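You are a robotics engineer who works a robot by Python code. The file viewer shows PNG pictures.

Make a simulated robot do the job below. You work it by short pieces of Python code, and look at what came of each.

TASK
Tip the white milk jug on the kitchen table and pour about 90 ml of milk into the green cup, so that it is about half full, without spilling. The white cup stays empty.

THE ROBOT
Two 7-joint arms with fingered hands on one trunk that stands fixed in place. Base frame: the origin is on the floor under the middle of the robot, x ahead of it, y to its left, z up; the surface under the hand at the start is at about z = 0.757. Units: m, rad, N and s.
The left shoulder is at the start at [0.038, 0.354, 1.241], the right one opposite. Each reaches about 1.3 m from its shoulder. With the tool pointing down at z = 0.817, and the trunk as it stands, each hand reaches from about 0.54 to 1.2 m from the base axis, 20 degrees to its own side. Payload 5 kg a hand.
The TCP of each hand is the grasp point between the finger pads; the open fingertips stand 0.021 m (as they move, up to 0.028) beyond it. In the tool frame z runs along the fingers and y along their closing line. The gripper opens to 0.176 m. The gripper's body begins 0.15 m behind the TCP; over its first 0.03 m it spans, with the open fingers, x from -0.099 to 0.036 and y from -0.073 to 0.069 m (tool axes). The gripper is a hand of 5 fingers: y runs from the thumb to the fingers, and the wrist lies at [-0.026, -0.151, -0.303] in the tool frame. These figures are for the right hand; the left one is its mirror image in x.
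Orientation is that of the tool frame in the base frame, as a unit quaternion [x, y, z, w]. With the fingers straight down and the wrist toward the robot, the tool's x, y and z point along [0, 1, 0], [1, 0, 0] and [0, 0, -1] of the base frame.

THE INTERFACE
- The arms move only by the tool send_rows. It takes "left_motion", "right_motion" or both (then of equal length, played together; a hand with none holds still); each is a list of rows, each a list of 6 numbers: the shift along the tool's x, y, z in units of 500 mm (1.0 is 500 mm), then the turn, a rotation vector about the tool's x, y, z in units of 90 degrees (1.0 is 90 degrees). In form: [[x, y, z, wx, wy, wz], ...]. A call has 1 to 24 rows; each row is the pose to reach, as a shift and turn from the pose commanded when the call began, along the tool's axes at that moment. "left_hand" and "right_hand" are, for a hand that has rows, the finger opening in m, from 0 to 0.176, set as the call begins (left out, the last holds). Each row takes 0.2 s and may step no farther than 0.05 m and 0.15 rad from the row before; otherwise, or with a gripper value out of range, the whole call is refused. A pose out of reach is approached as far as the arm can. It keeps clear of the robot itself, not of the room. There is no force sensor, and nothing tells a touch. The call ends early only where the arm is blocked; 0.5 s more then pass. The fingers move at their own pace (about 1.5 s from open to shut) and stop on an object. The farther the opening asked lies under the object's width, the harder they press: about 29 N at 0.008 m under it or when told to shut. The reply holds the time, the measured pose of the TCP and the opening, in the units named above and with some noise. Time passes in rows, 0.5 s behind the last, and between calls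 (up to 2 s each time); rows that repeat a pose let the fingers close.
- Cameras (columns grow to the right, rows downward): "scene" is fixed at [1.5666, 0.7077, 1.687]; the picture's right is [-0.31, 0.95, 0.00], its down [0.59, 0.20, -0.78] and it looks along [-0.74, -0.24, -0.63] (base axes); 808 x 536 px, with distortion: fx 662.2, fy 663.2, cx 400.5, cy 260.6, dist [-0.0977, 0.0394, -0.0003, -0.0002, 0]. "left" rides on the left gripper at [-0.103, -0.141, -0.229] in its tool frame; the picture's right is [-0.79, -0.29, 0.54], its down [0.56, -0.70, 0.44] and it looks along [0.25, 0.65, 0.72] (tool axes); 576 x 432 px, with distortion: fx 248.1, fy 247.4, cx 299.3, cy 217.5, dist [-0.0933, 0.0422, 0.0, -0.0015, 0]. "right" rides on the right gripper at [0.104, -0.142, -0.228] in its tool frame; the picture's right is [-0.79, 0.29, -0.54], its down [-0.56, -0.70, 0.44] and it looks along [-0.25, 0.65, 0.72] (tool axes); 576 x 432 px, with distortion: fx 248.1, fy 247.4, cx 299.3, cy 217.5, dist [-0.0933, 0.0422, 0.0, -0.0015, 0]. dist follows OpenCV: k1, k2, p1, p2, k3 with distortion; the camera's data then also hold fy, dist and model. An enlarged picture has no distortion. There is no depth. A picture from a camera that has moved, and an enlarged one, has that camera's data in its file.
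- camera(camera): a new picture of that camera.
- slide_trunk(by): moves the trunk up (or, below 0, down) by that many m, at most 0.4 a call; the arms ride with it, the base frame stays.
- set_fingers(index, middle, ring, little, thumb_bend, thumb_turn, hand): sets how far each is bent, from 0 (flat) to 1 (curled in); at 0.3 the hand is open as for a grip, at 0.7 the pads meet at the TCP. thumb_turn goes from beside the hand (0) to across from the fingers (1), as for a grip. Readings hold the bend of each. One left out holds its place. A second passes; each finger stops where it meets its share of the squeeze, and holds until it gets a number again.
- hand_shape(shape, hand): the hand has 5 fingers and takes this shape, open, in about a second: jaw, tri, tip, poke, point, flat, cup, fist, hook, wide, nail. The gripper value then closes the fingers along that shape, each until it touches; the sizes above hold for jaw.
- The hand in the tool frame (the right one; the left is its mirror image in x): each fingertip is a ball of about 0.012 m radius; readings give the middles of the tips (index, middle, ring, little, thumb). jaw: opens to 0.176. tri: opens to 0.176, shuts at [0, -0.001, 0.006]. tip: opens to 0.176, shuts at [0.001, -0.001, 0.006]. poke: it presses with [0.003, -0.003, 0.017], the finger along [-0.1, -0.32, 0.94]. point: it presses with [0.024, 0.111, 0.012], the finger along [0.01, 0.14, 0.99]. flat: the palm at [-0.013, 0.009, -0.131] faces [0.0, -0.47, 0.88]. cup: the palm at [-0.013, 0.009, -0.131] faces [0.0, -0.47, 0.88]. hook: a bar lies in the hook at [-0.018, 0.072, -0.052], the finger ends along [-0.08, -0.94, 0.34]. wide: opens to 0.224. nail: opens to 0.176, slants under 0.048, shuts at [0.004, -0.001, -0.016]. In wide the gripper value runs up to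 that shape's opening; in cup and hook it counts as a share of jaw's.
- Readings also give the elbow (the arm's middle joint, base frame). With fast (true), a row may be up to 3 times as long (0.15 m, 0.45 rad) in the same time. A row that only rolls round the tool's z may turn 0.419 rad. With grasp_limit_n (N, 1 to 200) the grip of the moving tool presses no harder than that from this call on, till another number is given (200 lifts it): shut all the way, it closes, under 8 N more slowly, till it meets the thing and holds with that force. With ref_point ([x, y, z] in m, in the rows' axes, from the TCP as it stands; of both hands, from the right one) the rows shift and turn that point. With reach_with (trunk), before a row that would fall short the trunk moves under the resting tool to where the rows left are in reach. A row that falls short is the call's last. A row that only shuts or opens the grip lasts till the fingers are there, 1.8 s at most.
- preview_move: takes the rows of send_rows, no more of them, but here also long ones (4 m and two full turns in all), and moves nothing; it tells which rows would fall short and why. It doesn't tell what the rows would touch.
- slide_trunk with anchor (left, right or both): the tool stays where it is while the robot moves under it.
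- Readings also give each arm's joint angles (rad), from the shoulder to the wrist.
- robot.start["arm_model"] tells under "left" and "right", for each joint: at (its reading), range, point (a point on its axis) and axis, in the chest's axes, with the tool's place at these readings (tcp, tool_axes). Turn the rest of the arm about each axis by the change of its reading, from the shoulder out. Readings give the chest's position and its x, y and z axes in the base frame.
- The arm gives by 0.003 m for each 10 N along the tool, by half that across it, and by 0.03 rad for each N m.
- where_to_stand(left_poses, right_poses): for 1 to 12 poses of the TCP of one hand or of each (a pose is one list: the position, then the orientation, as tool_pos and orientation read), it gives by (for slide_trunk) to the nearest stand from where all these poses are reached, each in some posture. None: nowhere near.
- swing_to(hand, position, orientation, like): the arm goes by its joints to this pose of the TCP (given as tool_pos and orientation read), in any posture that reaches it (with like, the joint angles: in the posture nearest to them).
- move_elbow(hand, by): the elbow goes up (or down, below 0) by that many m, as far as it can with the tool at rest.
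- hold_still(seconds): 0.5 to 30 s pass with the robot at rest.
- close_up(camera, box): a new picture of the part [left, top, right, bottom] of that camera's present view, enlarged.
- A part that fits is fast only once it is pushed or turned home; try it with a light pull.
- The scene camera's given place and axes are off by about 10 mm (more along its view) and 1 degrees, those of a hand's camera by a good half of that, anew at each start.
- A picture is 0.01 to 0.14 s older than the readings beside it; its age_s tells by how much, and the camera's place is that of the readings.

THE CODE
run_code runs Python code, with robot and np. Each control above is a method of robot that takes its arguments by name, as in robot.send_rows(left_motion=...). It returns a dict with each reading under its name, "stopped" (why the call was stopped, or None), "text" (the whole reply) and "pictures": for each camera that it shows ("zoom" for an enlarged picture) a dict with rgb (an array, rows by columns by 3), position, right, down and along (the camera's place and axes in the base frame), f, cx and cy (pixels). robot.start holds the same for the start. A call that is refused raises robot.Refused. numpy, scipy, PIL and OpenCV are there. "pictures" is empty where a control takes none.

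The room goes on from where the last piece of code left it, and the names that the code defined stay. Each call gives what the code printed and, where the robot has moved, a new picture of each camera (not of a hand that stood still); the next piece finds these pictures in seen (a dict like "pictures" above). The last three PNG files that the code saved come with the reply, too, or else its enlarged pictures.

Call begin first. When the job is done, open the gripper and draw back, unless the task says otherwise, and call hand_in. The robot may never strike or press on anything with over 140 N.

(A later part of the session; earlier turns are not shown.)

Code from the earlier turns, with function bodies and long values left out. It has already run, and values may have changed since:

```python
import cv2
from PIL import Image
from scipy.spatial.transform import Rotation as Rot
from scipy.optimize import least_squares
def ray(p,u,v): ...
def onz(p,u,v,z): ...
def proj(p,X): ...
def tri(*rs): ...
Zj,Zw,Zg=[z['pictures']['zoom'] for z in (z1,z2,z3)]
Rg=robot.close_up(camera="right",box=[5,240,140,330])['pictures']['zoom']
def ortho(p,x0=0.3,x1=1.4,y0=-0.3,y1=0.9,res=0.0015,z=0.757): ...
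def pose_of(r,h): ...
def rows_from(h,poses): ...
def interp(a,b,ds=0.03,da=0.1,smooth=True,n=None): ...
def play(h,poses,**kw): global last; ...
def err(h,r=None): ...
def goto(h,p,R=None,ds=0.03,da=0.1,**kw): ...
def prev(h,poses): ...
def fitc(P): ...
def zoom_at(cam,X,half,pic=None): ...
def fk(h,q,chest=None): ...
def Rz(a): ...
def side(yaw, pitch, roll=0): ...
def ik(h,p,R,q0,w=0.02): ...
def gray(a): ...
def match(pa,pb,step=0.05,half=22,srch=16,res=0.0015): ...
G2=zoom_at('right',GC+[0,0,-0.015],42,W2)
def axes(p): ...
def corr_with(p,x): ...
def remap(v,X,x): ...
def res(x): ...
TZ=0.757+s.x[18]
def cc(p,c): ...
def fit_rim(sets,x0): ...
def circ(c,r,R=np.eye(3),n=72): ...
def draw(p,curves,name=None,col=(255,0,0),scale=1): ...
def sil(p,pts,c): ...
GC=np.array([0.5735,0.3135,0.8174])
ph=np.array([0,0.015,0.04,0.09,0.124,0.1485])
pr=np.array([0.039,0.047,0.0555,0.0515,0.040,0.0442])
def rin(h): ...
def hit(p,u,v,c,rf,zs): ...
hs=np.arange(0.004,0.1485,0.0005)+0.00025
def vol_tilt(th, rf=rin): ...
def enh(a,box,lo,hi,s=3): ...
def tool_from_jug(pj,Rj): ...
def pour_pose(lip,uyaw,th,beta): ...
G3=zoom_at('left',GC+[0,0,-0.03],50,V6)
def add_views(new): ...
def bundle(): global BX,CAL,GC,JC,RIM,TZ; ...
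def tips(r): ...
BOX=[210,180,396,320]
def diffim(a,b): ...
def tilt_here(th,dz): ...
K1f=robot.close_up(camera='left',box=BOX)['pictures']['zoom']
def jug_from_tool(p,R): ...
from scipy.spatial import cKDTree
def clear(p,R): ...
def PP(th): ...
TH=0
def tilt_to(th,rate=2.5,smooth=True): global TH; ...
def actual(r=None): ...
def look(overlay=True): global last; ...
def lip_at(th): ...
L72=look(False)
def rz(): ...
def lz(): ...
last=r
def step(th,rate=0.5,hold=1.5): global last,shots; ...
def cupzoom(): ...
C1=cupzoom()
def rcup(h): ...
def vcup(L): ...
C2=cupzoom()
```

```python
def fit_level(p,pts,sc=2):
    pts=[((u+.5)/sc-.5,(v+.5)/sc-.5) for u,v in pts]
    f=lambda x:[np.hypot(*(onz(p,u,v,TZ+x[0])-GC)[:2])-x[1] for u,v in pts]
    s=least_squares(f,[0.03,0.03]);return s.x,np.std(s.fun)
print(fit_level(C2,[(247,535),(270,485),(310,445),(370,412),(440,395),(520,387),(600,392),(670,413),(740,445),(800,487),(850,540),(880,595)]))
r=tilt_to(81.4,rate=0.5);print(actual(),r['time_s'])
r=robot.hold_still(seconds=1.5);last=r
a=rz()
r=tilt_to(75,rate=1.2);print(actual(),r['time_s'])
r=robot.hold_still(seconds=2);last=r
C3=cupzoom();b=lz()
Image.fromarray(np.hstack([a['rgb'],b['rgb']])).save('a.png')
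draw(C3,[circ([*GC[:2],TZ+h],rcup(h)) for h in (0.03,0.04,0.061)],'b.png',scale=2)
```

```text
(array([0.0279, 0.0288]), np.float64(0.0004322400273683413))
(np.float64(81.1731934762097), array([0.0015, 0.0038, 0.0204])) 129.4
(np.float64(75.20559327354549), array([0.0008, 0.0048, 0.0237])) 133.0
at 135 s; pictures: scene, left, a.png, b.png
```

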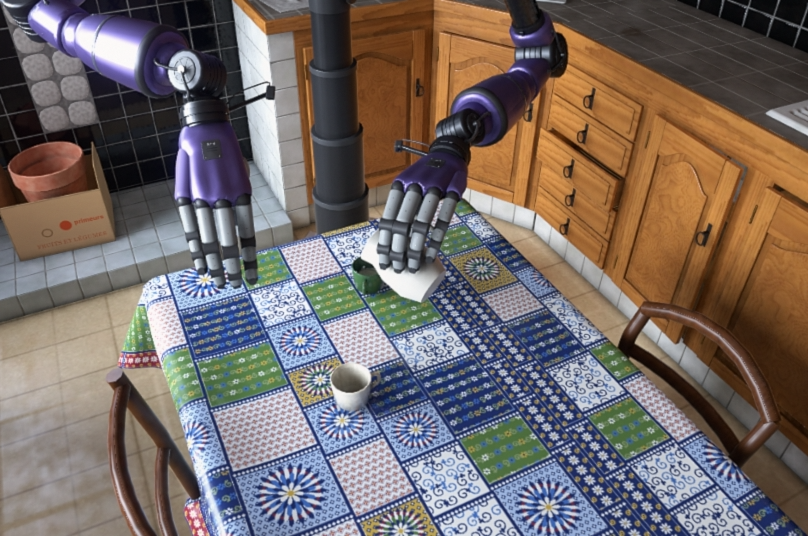

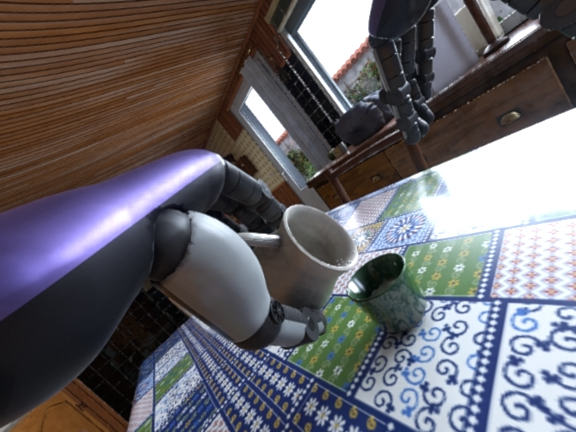

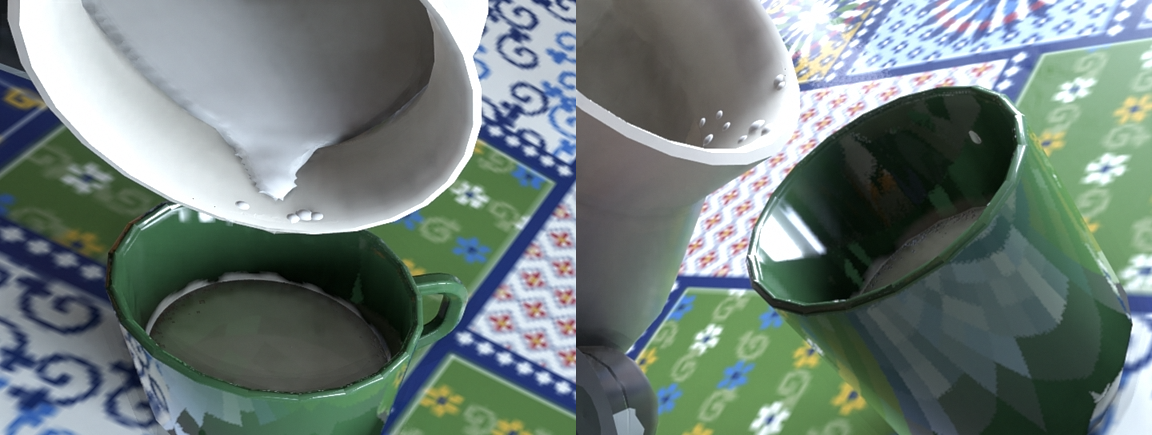

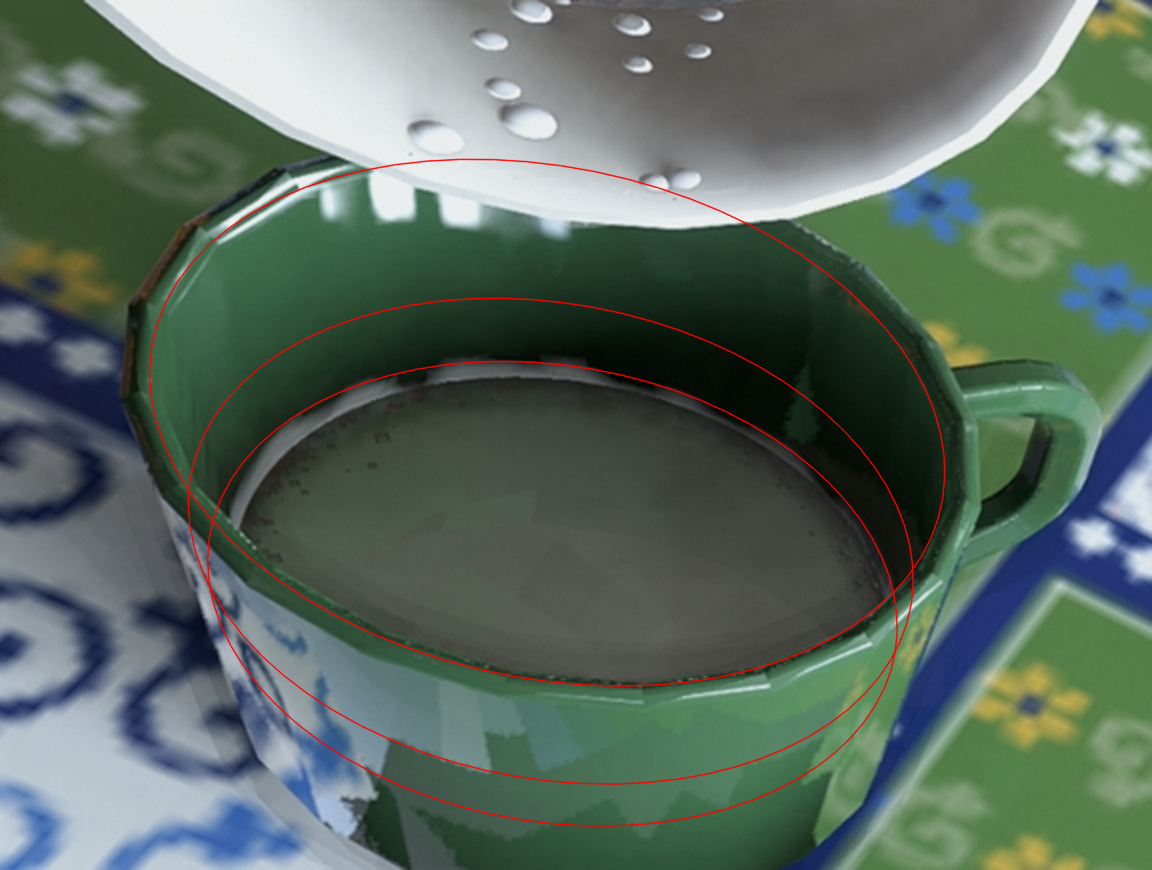

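```python
e3=[(240,528),(262,480),(300,440),(360,405),(430,385),(510,377),(590,383),(660,400),(730,428),(790,467),(845,520),(880,570)]
print(fit_level(C3,e3))
K1g=robot.close_up(camera='left',box=BOX)['pictures']['zoom']
Image.fromarray(cv2.resize(diffim(K1f,K1g),None,fx=2,fy=2)).save('a.png')
Sx=cc(robot.close_up(camera='scene',box=[325,220,460,310])['pictures']['zoom'],'scene')
pj,Rj=jug_from_tool(*pose_of(last,'left'))
draw(Sx,[circ(pj+Rj@[0,0,h],r,Rj) for h,r in zip(ph,pr)]+[circ([*GC[:2],TZ+0.03],0.029)],'b.png',scale=1.5)
print(last['left_opening'],last['left_fingertips'])
```

```text
(array([0.0292, 0.0292]), np.float64(0.0004362817343420332))
0.0911 [[-0.0107, 0.0579, 0.0071], [0.0193, 0.0599, 0.007], [0.0474, 0.0616, 0.0], [0.0744, 0.0584, -0.0205], [-0.0005, -0.0614, 0.0061]]
at 135 s; pictures: a.png, b.png
```

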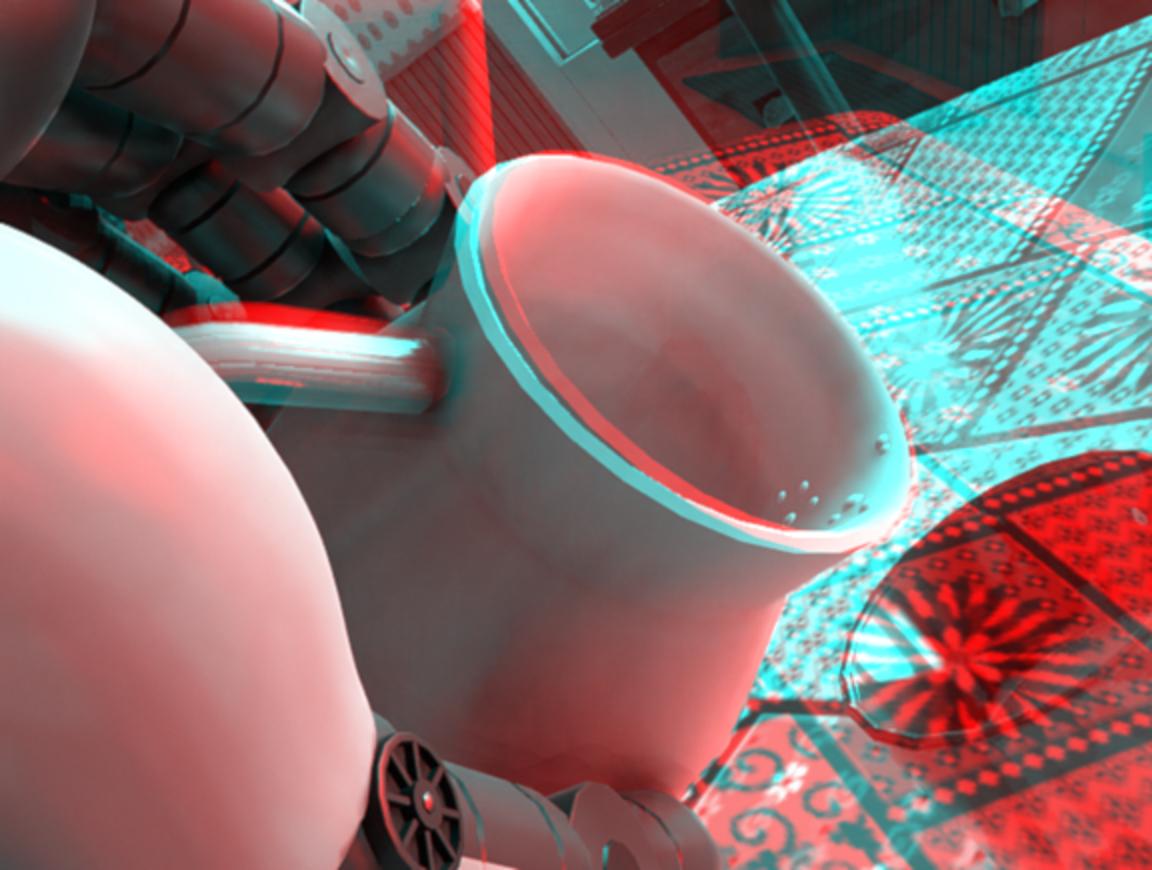

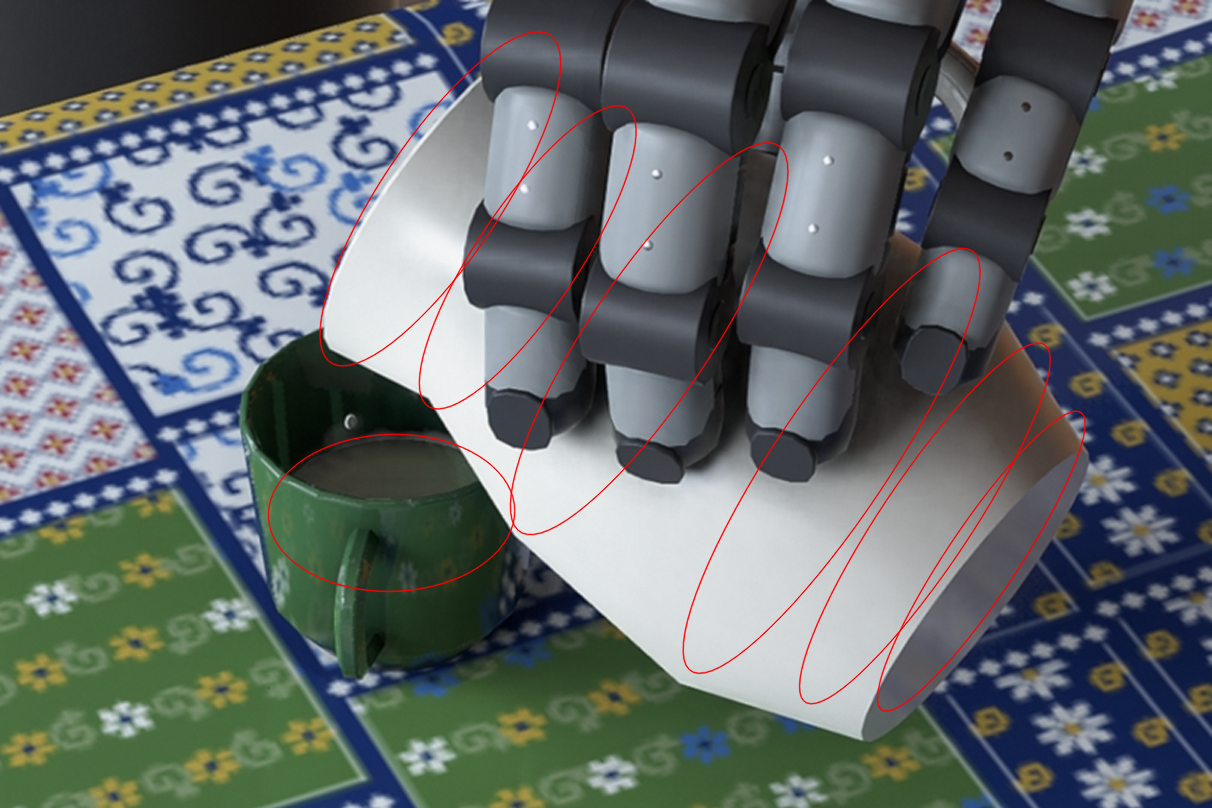

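```python
Rx=cc(robot.close_up(camera='right',box=[50,30,210,150])['pictures']['zoom'],'right')
Image.fromarray(cv2.resize(Rx['rgb'],None,fx=2,fy=2,interpolation=cv2.INTER_CUBIC)).save('a.png')
def cdist(p,pts,C):
    uv=proj(p,C);t=cKDTree(uv);return t.query(np.array(pts))[0]/p['f']*np.linalg.norm(C.mean(0)-p['position'])
def fit_jug(obsl,r=None):
    p,R=pose_of(r or last,'left');pj,Rj=jug_from_tool(p,R)
    def pose(x):
        Rn=Rj@Rot.from_rotvec([x[3],x[4],0]).as_matrix();return pj+Rj@[0,0,0.08]+x[:3]-Rn@[0,0,0.08],Rn
    def f(x):
        pn,Rn=pose(x)
        return np.concatenate([cdist(c,pts,circ(pn+Rn@[0,0,h],rr,Rn,3000))/0.001 for c,pts,h,rr in obsl]+[x[:3]/0.005,x[3:]/0.2])
    s=least_squares(f,np.full(5,1e-4),x_scale=[.001]*3+[.01]*2,diff_step=None,jac='3-point',loss='soft_l1')
    pn,Rn=pose(s.x);print(s.x[:3],np.degrees(s.x[3:]),'rms',np.sqrt(np.mean(s.fun**2)))
    return R.T@(pn-p),R.T@Rn
kpts=[(u/2,v/2) for u,v in [(455,235),(467,187),(505,162),(560,156),(630,170),(700,200),(770,250),(835,315),(885,385),(912,450),(908,500),(875,537),(830,552),(770,548),(690,520),(610,470),(540,405),(485,325)]]
spts=[(u/1.5,v/1.5) for u,v in [(1087,458),(1060,472),(1010,515),(950,580),(900,645),(870,700),(862,738),(885,735),(930,700),(990,635),(1045,560),(1080,495)]]
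spts2=[(u/1.5,v/1.5) for u,v in [(324,340),(330,290),(360,225),(410,155),(470,90)]]
Jn=fit_jug([(cc(K1g,'left'),kpts,0.1485,0.0442),(Sx,spts,0,0.039),(Sx,spts2,0.1485,0.0442)])
p,R=pose_of(last,'left');pj,Rj=p+R@Jn[0],R@Jn[1]
print('tilt',np.degrees(np.arccos(Rj[2,2])),np.degrees(np.arctan2(Rj[1,2],Rj[0,2])))
cur=[circ(pj+Rj@[0,0,h],r,Rj) for h,r in zip(ph,pr)]
draw(Sx,cur,'b.png');draw(Rx,cur[-1:],'a.png',scale=1.5);draw(cc(K1g,'left'),cur[-3:],'c.png',scale=1.5)
```

```text
[ 0.0028  0.0011 -0.0032] [-3.0605 -2.1115] rms 0.9797069334161942
tilt 71.81010432228338 -106.56700682927278
at 135 s; pictures: b.png, a.png, c.png
```

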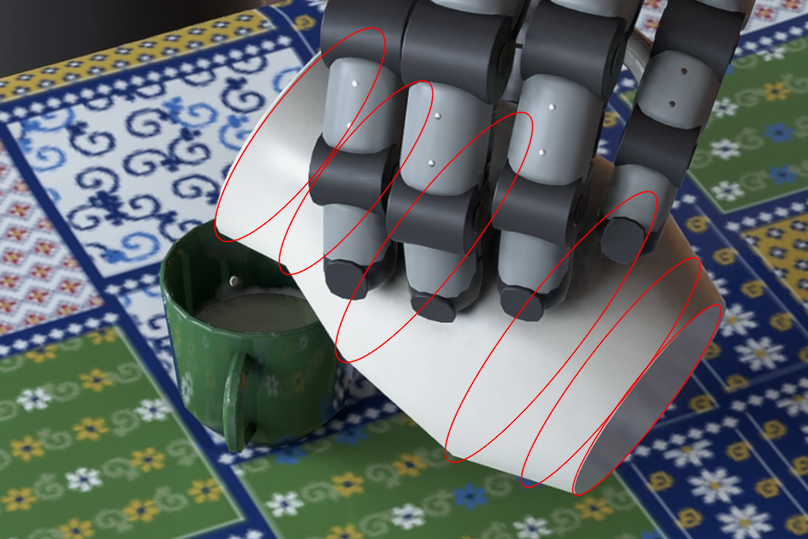

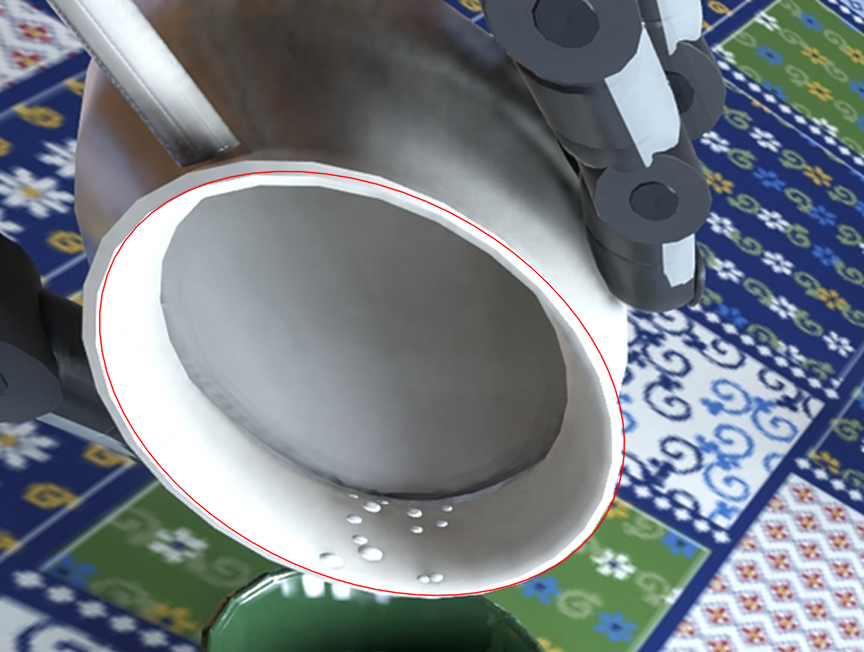

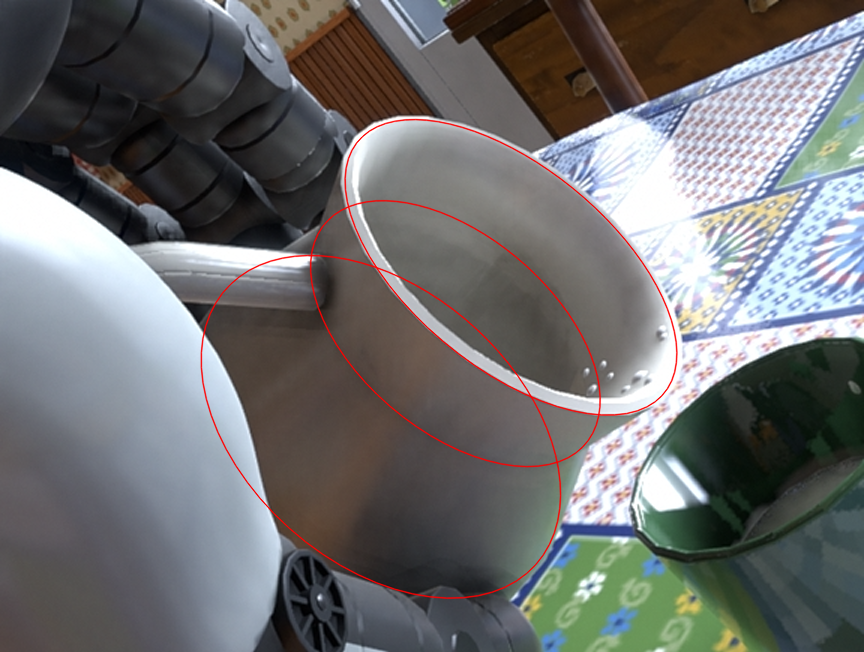

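```python
r=tilt_to(80,rate=1.0)
r=tilt_to(82.9,rate=0.5);print(actual(),r['time_s'])
a=rz()
r=robot.hold_still(seconds=1.5);last=r
b=rz()
r=tilt_to(76,rate=1.2);print(actual(),r['time_s'])
r=robot.hold_still(seconds=1.5);last=r
C4=cupzoom()
Image.fromarray(np.hstack([a['rgb'],b['rgb']])).save('a.png')
draw(C4,[circ([*GC[:2],TZ+h],rr) for h,rr in ((0.03,0.0293),(0.037,0.030),(0.061,0.033))],'b.png',scale=2)
```

```text
(np.float64(83.00644620047498), array([0.0005, 0.0035, 0.0187])) 139.6
(np.float64(76.00304141570658), array([0.0024, 0.0048, 0.021 ])) 143.9
at 146 s; pictures: scene, a.png, b.png
```

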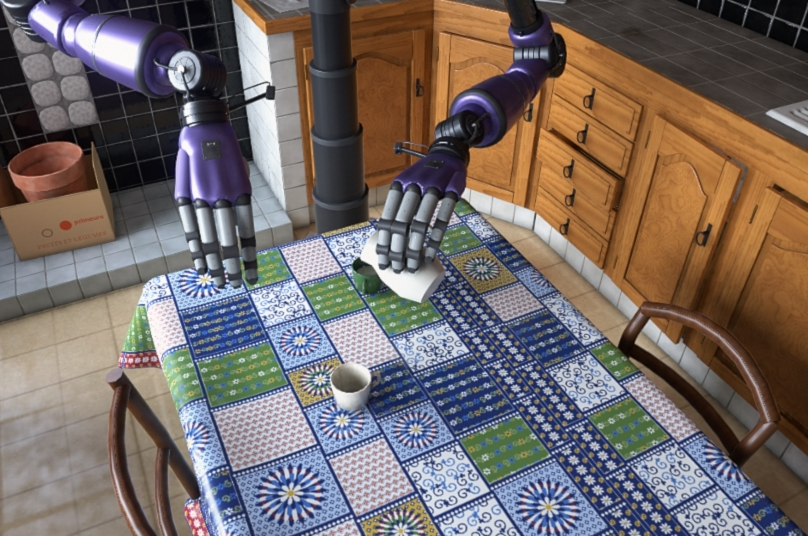

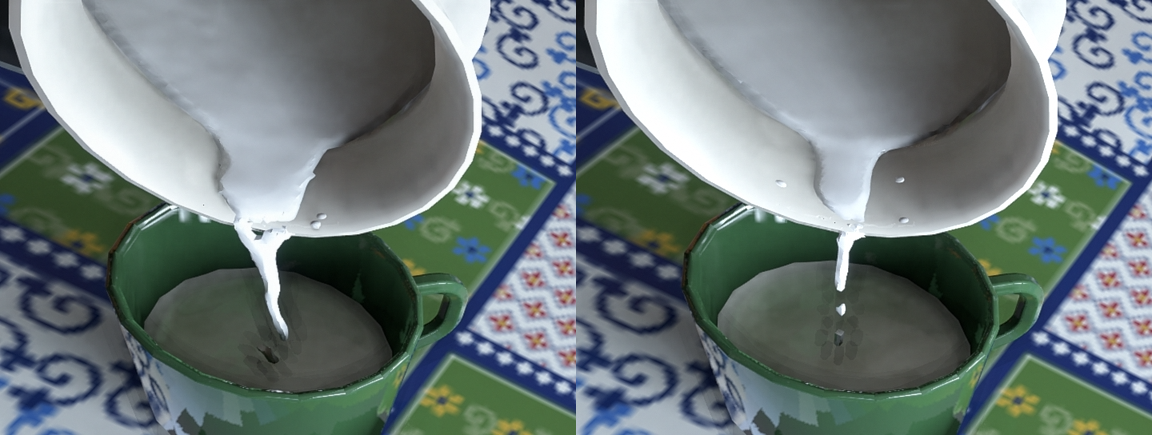

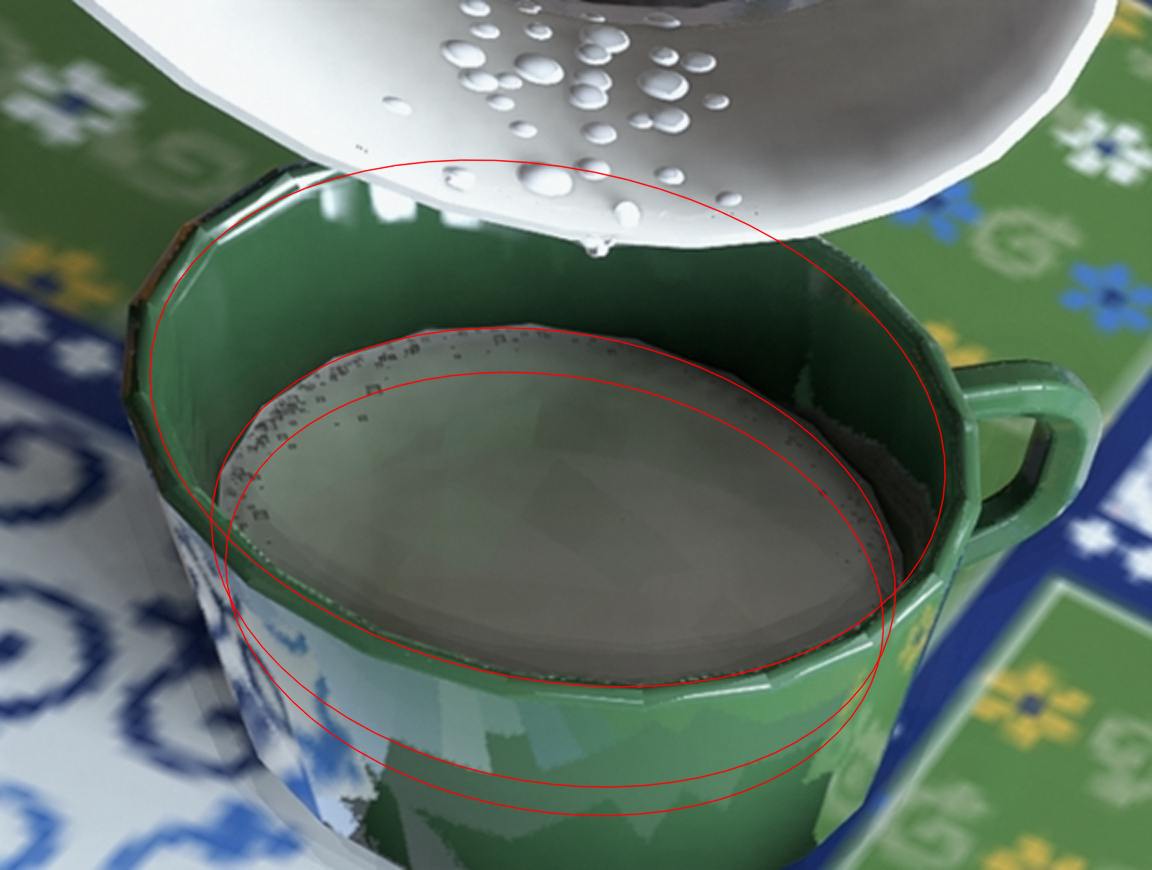

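```python
r=tilt_to(62,rate=2.0)
e4=[(219,500),(232,455),(262,408),(335,358),(425,329),(530,323),(635,339),(730,375),(810,425),(870,485),(901,555)]
print('level',fit_level(C4,e4))
b1=[(214,245),(220,222),(245,203),(280,195),(305,203),(312,222),(300,248),(270,266),(240,268),(220,260)]
b2=[(216,280),(228,262),(255,254),(290,256),(320,270),(338,290)]
x,e=fit_rim([(cc(Rg,'right'),b1),(cc(G2,'right'),b2)],[GC[0],GC[1],TZ+0.005,0.017]);print('floor',x-[GC[0],GC[1],TZ,0],e)
print(fit_level(cc(G2,'right'),b2,1),fit_level(cc(Rg,'right'),b1,1))
Image.fromarray(np.hstack([enh(Rg['rgb'],(100,100,390,320),0,70,3),enh(G2['rgb'],(120,100,430,320),0,70,3)])).save('a.png')
Image.fromarray(enh(Zw['rgb'],(240,120,570,430),20,220,3)).save('b.png')
```

```text
level (array([0.038, 0.03 ]), np.float64(0.00049276473228268))
floor [0.0019 0.0039 0.0094 0.0148] 0.0004381145870686163
(array([0.0153, 0.0148]), np.float64(0.00027070799779596133)) (array([0.0258, 0.0144]), np.float64(0.0004793359267706255))
at 148 s; pictures: scene, left, a.png, b.png
```

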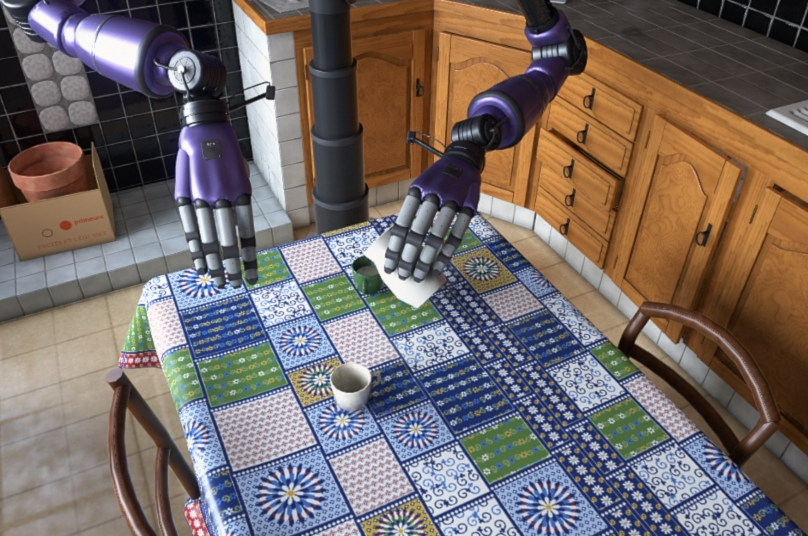

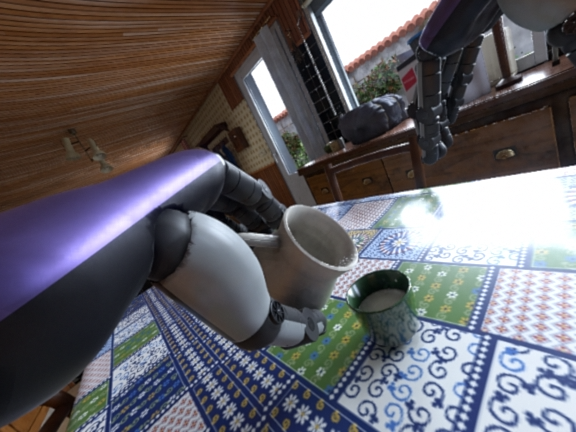

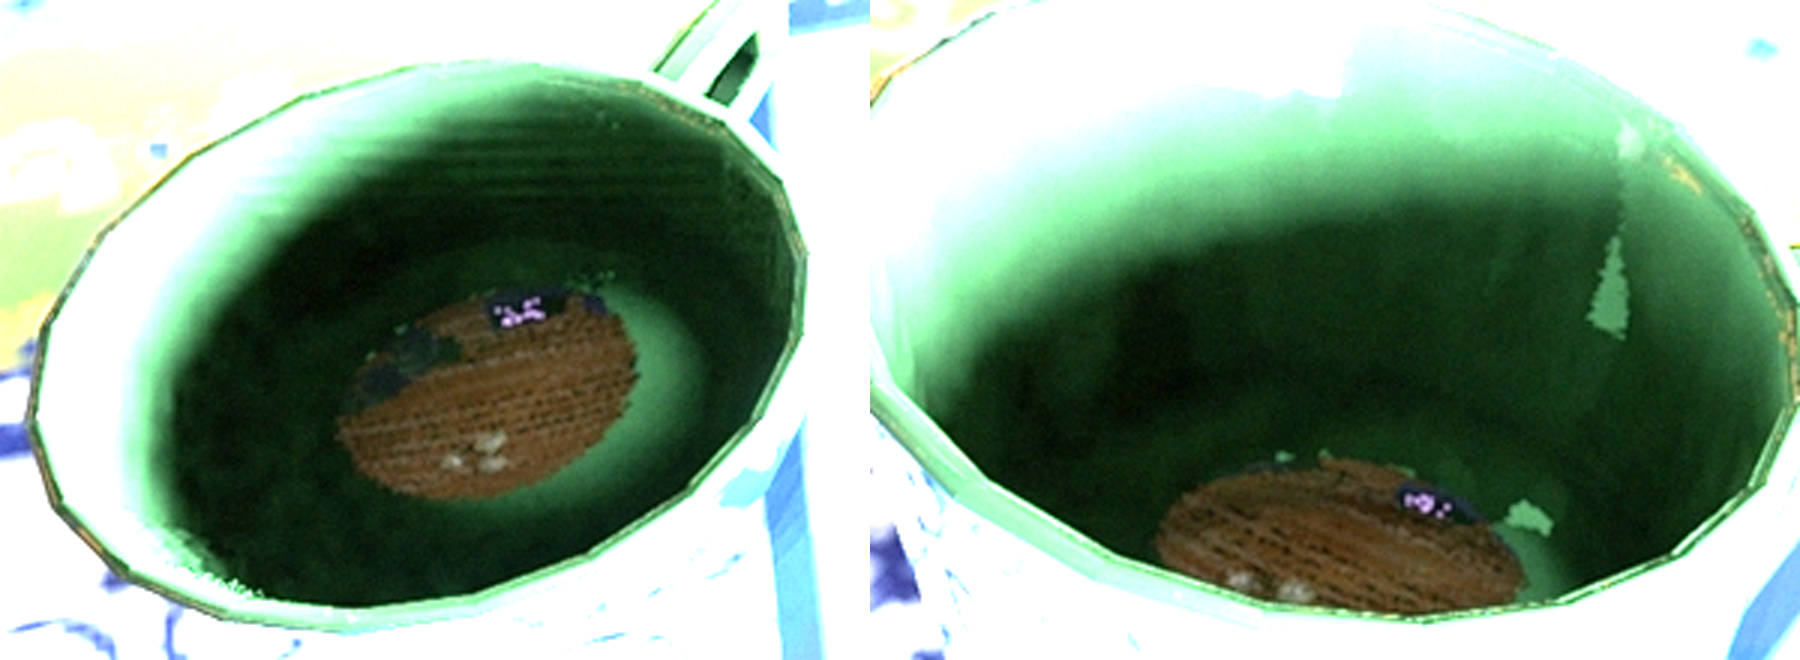

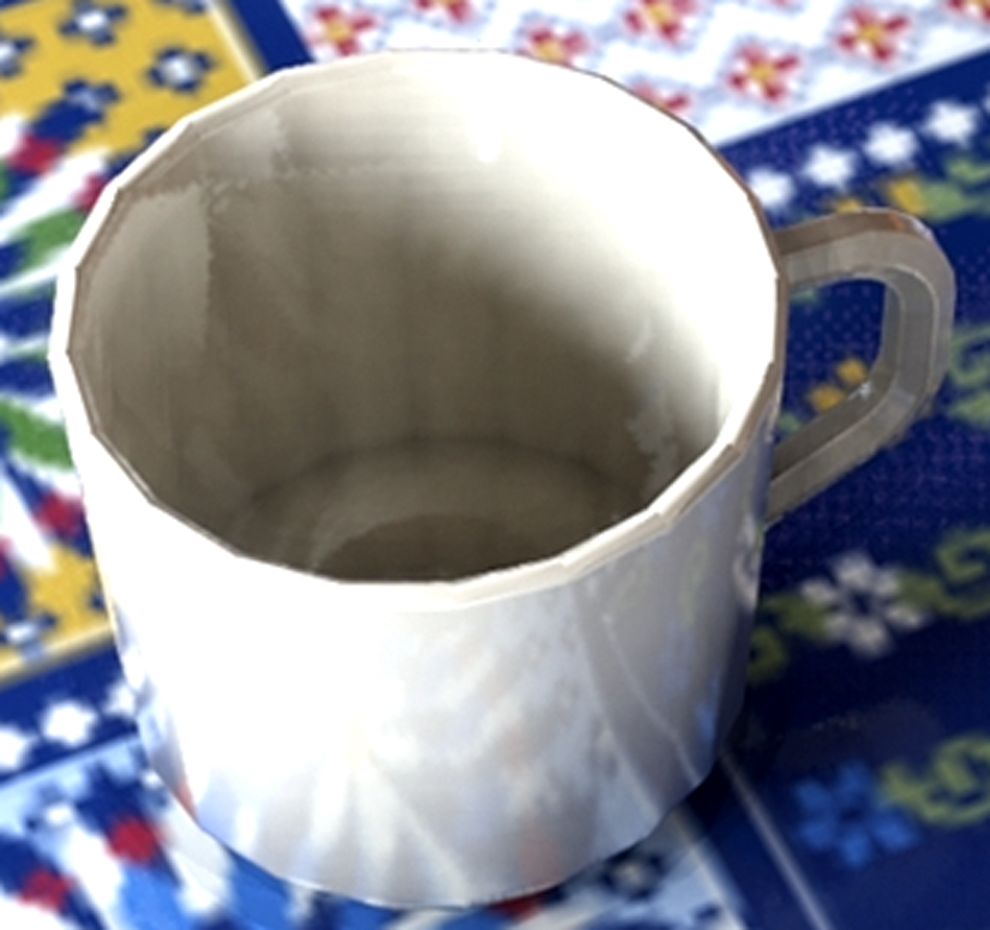

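```python
cZw=cc(Zw,'scene')
tw=lambda L:[(240+u/3-0.33,120+v/3-0.33) for u,v in L]
outer=tw([(49,360),(58,265),(103,185),(180,118),(280,70),(390,48),(500,52),(600,76),(690,127),(752,195),(783,275),(782,370),(740,455),(670,527),(570,582),(450,608),(340,600),(230,565),(145,510),(80,435)])
inner=tw([(68,355),(78,270),(120,192),(190,127),(778,275),(772,365),(730,445),(655,510),(560,555),(445,580),(340,578),(240,552),(155,498),(95,430)])
zr=GC[2]
co,_=fitc(np.array([onz(cZw,u,v,zr) for u,v in outer]));cin,_=fitc(np.array([onz(cZw,u,v,zr) for u,v in inner]));print(co,cin)
cr=tw([(245,510),(290,475),(350,447),(425,437),(500,443),(570,462),(620,495)])
for rr in (0.024,0.026,0.027,0.028,0.029):
    print(rr,[round(hit(cZw,u,v,co,lambda z:rr,np.arange(0.04,-0.02,-0.0002)),4) for u,v in cr])
print(fit_level(cc(G2,'right'),[(120+(u-870)/3,100+v/3) for u,v in [(1130,410),(1200,385),(1290,372),(1400,380),(1500,410),(1580,470)]],1))
```

```text
[0.8716 0.3933 0.0357] [0.8703 0.3933 0.0343]
0.024 [np.float64(0.0176), np.float64(0.0174), np.float64(0.0174), np.float64(0.0166), np.float64(0.0162), np.float64(0.0166), np.float64(0.0166)]
0.026 [np.float64(0.0142), np.float64(0.0146), np.float64(0.015), np.float64(0.0144), np.float64(0.0138), np.float64(0.014), np.float64(0.013)]
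0.027 [np.float64(0.0126), np.float64(0.0134), np.float64(0.0138), np.float64(0.0132), np.float64(0.0126), np.float64(0.0126), np.float64(0.0114)]
0.028 [np.float64(0.011), np.float64(0.012), np.float64(0.0126), np.float64(0.012), np.float64(0.0116), np.float64(0.0112), np.float64(0.0098)]
0.029 [np.float64(0.0096), np.float64(0.0108), np.float64(0.0114), np.float64(0.011), np.float64(0.0104), np.float64(0.01), np.float64(0.0084)]
(array([0.0165, 0.0246]), np.float64(0.0007169133207025802))
at 148 s; pictures: none, as the robot has not moved
```

```python
import os;print(sorted(os.listdir('.'))[-70:])
r=tilt_to(78,rate=1.5)
r=tilt_to(81,rate=0.4)
r=robot.hold_still(seconds=1.5);last=r;r81=r
a=rz();b=lz()
Image.fromarray(np.hstack([a['rgb'],b['rgb']])).save('d.png')
L81=look(False)
Image.fromarray(np.hstack([a['rgb'],b['rgb']])).save('b.png')
```

```text
['.link', '.mark', '.new', '.shown', 'a.png', 'b.png', 'c.png', 'j6.png', 'now.json', 'o_left.png', 'o_right.png', 'o_scene.png', 'pics', 'printed.txt', 'v0.png', 'v1.png']
tilt, lip (np.float64(80.77892733395386), array([0.001 , 0.0034, 0.0212])) t 155.9
at 156 s; pictures: scene, left, a.png, c.png, b.png
```

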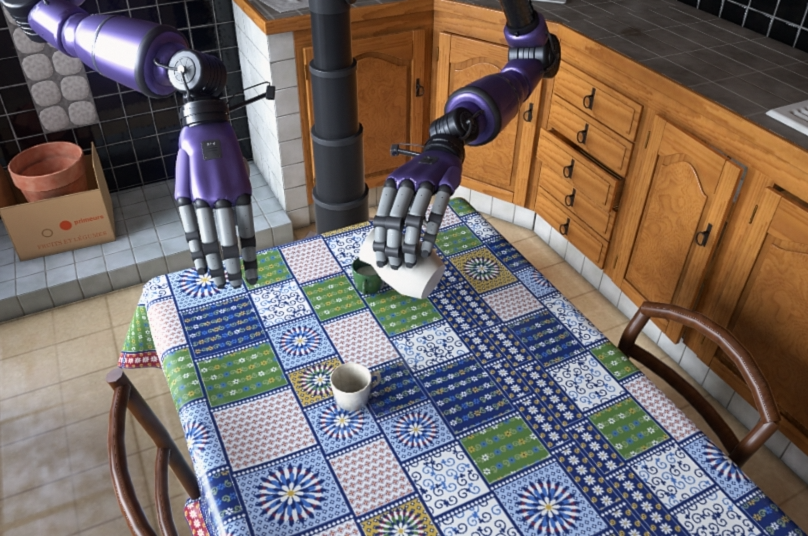

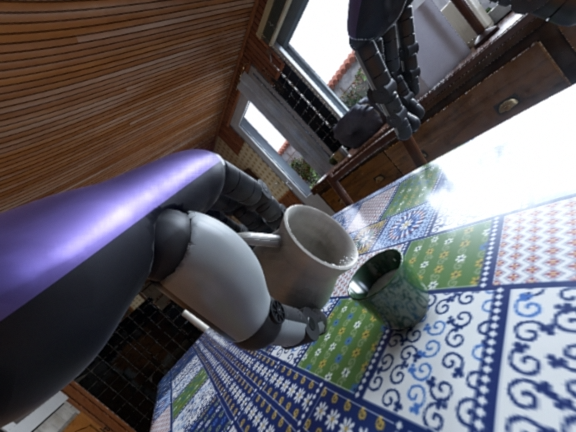

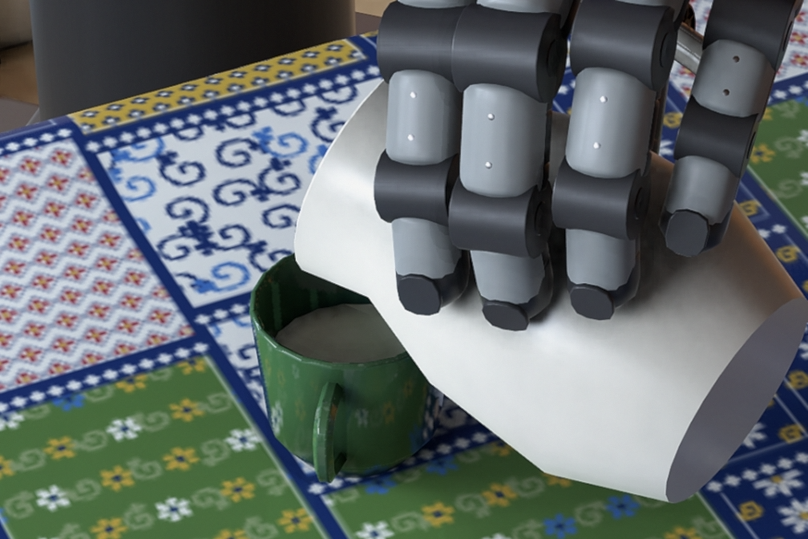

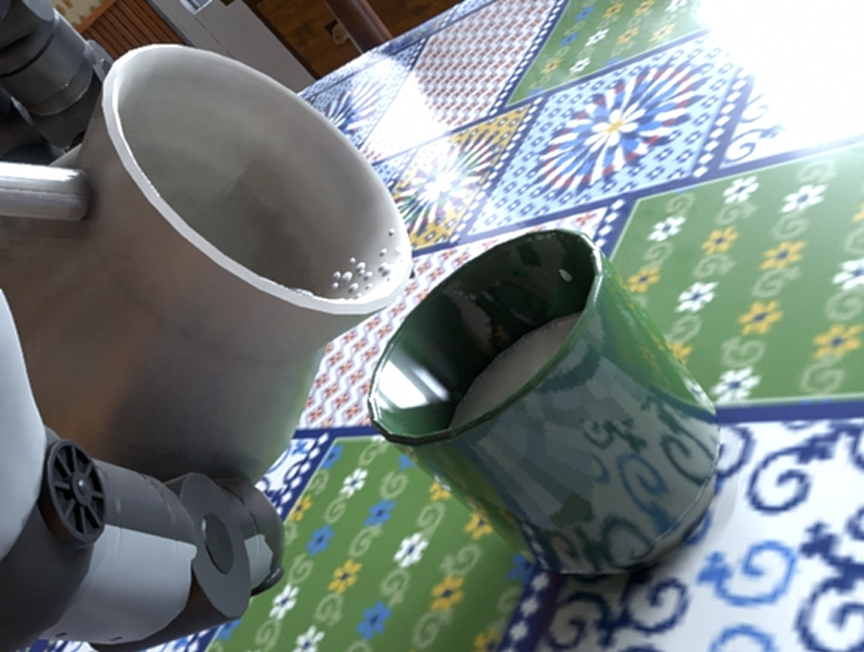

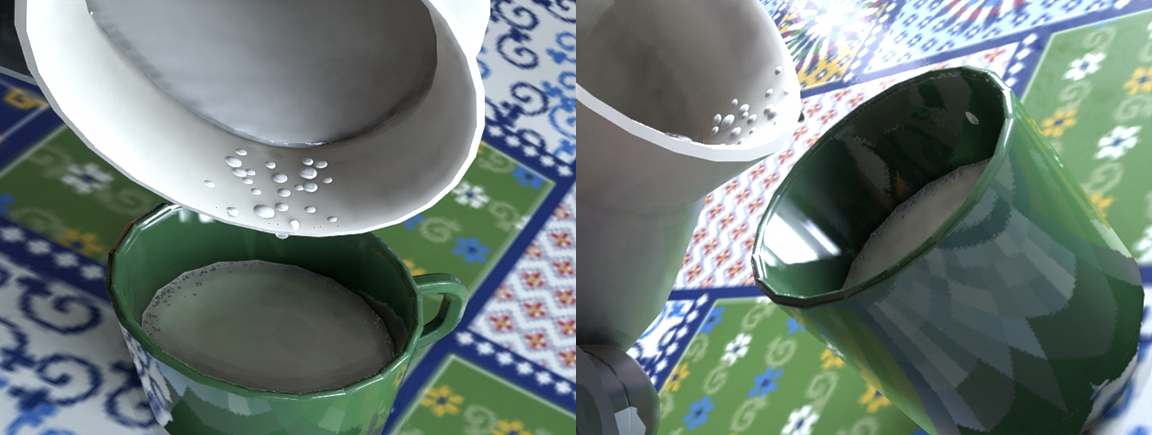

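```python
r=tilt_to(60,rate=2.5)
def refine(p,pts,w=5):
    # move hand-picked points to the strongest edge across the curve
    g=cv2.GaussianBlur(p['rgb'].astype(np.float32),(0,0),1.0);pts=np.array(pts,float);t=np.gradient(pts,axis=0);n=np.c_[-t[:,1],t[:,0]];n/=np.linalg.norm(n,axis=1)[:,None]
    s=np.arange(-w,w+.01,0.25);out=[]
    for q,m in zip(pts,n):
        xy=(q+s[:,None]*m).astype(np.float32);v=cv2.remap(g,xy[None,:,0],xy[None,:,1],cv2.INTER_CUBIC)[0]
        d=np.linalg.norm(np.gradient(v,axis=0),axis=1);out.append(q+s[np.argmax(d)]*m)
    return out
def fit_abs(obsl,pj,Rj):
    def pose(x):
        Rn=Rj@Rot.from_rotvec([x[3],x[4],0]).as_matrix();return pj+Rj@[0,0,0.08]+x[:3]-Rn@[0,0,0.08],Rn
    def f(x):
        pn,Rn=pose(x)
        return np.concatenate([cdist(c,pts,circ(pn+Rn@[0,0,h],rr,Rn,4000))/0.001 for c,pts,h,rr in obsl]+[x[:3]/0.01,x[3:]/0.3])
    s=least_squares(f,np.full(5,1e-4),x_scale=[.001]*3+[.01]*2,jac='3-point',loss='soft_l1')
    pn,Rn=pose(s.x);print('rms',np.sqrt(np.mean(s.fun**2)),'tilt',np.degrees(np.arccos(Rn[2,2])),'yaw',np.degrees(np.arctan2(Rn[1,2],Rn[0,2])));return pn,Rn
sc=lambda L,k:[((u+.5)/k-.5,(v+.5)/k-.5) for u,v in L]
o72=[(L72[0],refine(L72[0],[(308,255),(311,225),(328,192),(358,150),(390,114),(418,86)],3),0.1485,0.0442),
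     (L72[0],refine(L72[0],[(678,528),(700,508),(730,477),(760,440),(785,405),(803,372)],3),0,0.039),
     (L72[0],refine(L72[0],[(665,520),(675,490),(700,448),(735,402),(770,367),(795,350)],3),0,0.039),
     (L72[2],refine(L72[2],sc([(108,85),(125,55),(165,44),(220,54),(280,82),(335,125),(385,190),(410,250),(405,290),(375,315)],1.5),2),0.1485,0.0442)]
o81=[(L81[0],refine(L81[0],[(295,255),(297,220),(312,180),(335,140),(360,107),(378,86)],3),0.1485,0.0442),
     (L81[0],refine(L81[0],[(688,498),(712,476),(740,444),(768,406),(790,372),(803,340)],3),0,0.039),
     (L81[0],refine(L81[0],[(667,490),(675,460),(698,413),(730,365),(762,325),(790,303)],3),0,0.039),
     (L81[2],refine(L81[2],sc([(103,88),(120,57),(160,44),(215,54),(277,81),(335,124),(385,187),(410,248),(404,288),(373,312)],1.5),2),0.1485,0.0442)]
p72=fit_abs(o72,*jug_from_tool(*PP(72.5)));p81=fit_abs(o81,*jug_from_tool(*PP(81)))
def vol_neck(th,dl=0.001):
    t=np.radians(th);r=rin(hs);lev=0.124*np.cos(t)-rin(0.124)*np.sin(t)+dl
    x=np.clip((hs*np.cos(t)-lev)/np.sin(t)/r,-1,1)
    return np.sum(r*r*(np.arccos(x)-x*np.sqrt(1-x*x)))*0.0005*1e6
print([(t,round(vol_neck(t))) for t in np.arange(69,81,1.)])
```

```text
rms 0.8873711803901543 tilt 70.72098760150925 yaw -107.31951482987132
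rms 0.7523083369717972 tilt 77.07705849959785 yaw -106.06397857657663
[(np.float64(69.0), 287), (np.float64(70.0), 274), (np.float64(71.0), 261), (np.float64(72.0), 248), (np.float64(73.0), 236), (np.float64(74.0), 223), (np.float64(75.0), 211), (np.float64(76.0), 199), (np.float64(77.0), 187), (np.float64(78.0), 176), (np.float64(79.0), 165), (np.float64(80.0), 154)]
at 159 s; pictures: scene, left
```

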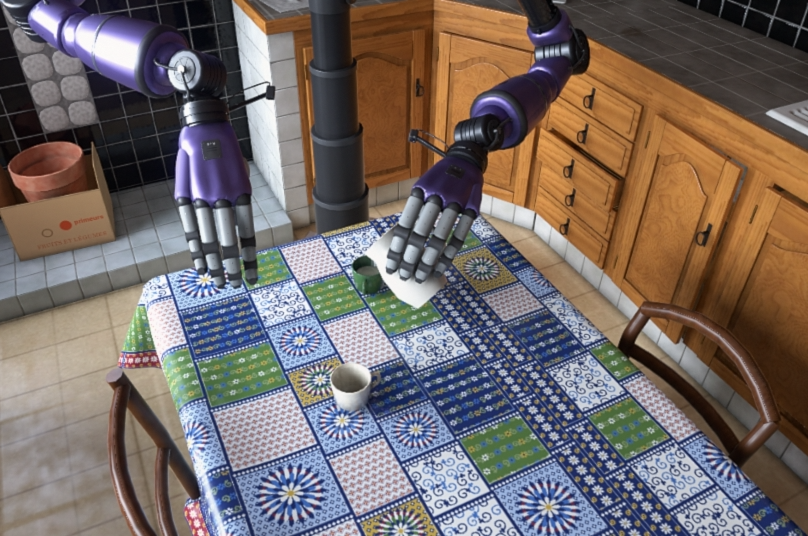

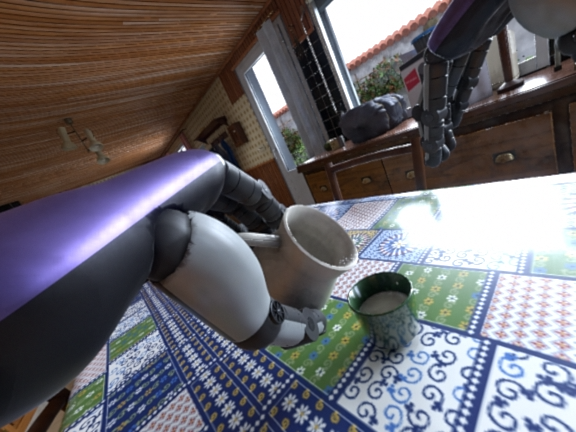

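```python
def rwall(h): return np.interp(h,[0.014,0.029,0.038,0.061],[0.026,0.0292,0.030,0.0327])
def level(p):
    out=[];H=np.arange(0.022,0.054,0.0002)
    im=cv2.GaussianBlur(p['rgb'].astype(np.float32),(0,0),0.8)
    for az in (95,105,115,125,135,45,35):
        P=np.c_[GC[0]+rwall(H)*np.cos(np.radians(az)),GC[1]+rwall(H)*np.sin(np.radians(az)),TZ+H]
        uv=proj(p,P).astype(np.float32);v=cv2.remap(im,uv[None,:,0],uv[None,:,1],cv2.INTER_LINEAR)[0]
        m=(v[:,0]/(v[:,1]+1)>0.7)&(v[:,0]>35)
        k=np.argmax([m[:i].sum()+(~m[i:]).sum() for i in range(len(H))]);out.append(H[k])
    return np.median(out),np.array(out)
print(level(C3),level(C4),level(a))
r=tilt_to(80,rate=2.0)
r=tilt_to(83.5,rate=0.5)
log=[]
for i in range(8):
    p=cupzoom();L=level(p)[0];log.append(p);print(i,round(L,4),TH,last['time_s'])
    if L>=0.0412: break
    if i in(2,4,6): r=tilt_to(TH+0.4,rate=0.6)
    else: r=robot.hold_still(seconds=0.6);last=r
r=tilt_to(76,rate=1.5)
r=robot.hold_still(seconds=1.5);last=r
C5=cupzoom();print('final',level(C5))
Image.fromarray(np.hstack([log[0]['rgb'],log[-1]['rgb']])).save('a.png')
draw(C5,[circ([*GC[:2],TZ+h],rwall(h)) for h in (0.038,0.042,0.061)],'b.png',scale=2)
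```

```text
(np.float64(0.03159999999999994), array([0.0324, 0.0302, 0.0324, 0.0316, 0.0324, 0.0304, 0.0316])) (np.float64(0.037399999999999906), array([0.0378, 0.0374, 0.0378, 0.0372, 0.038 , 0.0366, 0.037 ])) (np.float64(0.037599999999999904), array([0.038 , 0.0376, 0.038 , 0.0374, 0.0382, 0.0354, 0.0362]))
0 0.039 83.5 165.1
1 0.04 83.5 166.1
2 0.0406 83.5 167.2
3 0.0412 83.9 168.5
4 0.042 83.9 169.5
final (np.float64(0.042199999999999876), array([0.0422, 0.0418, 0.0422, 0.0416, 0.0422, 0.0424, 0.0418]))
at 174 s; pictures: scene, left, a.png, b.png
```

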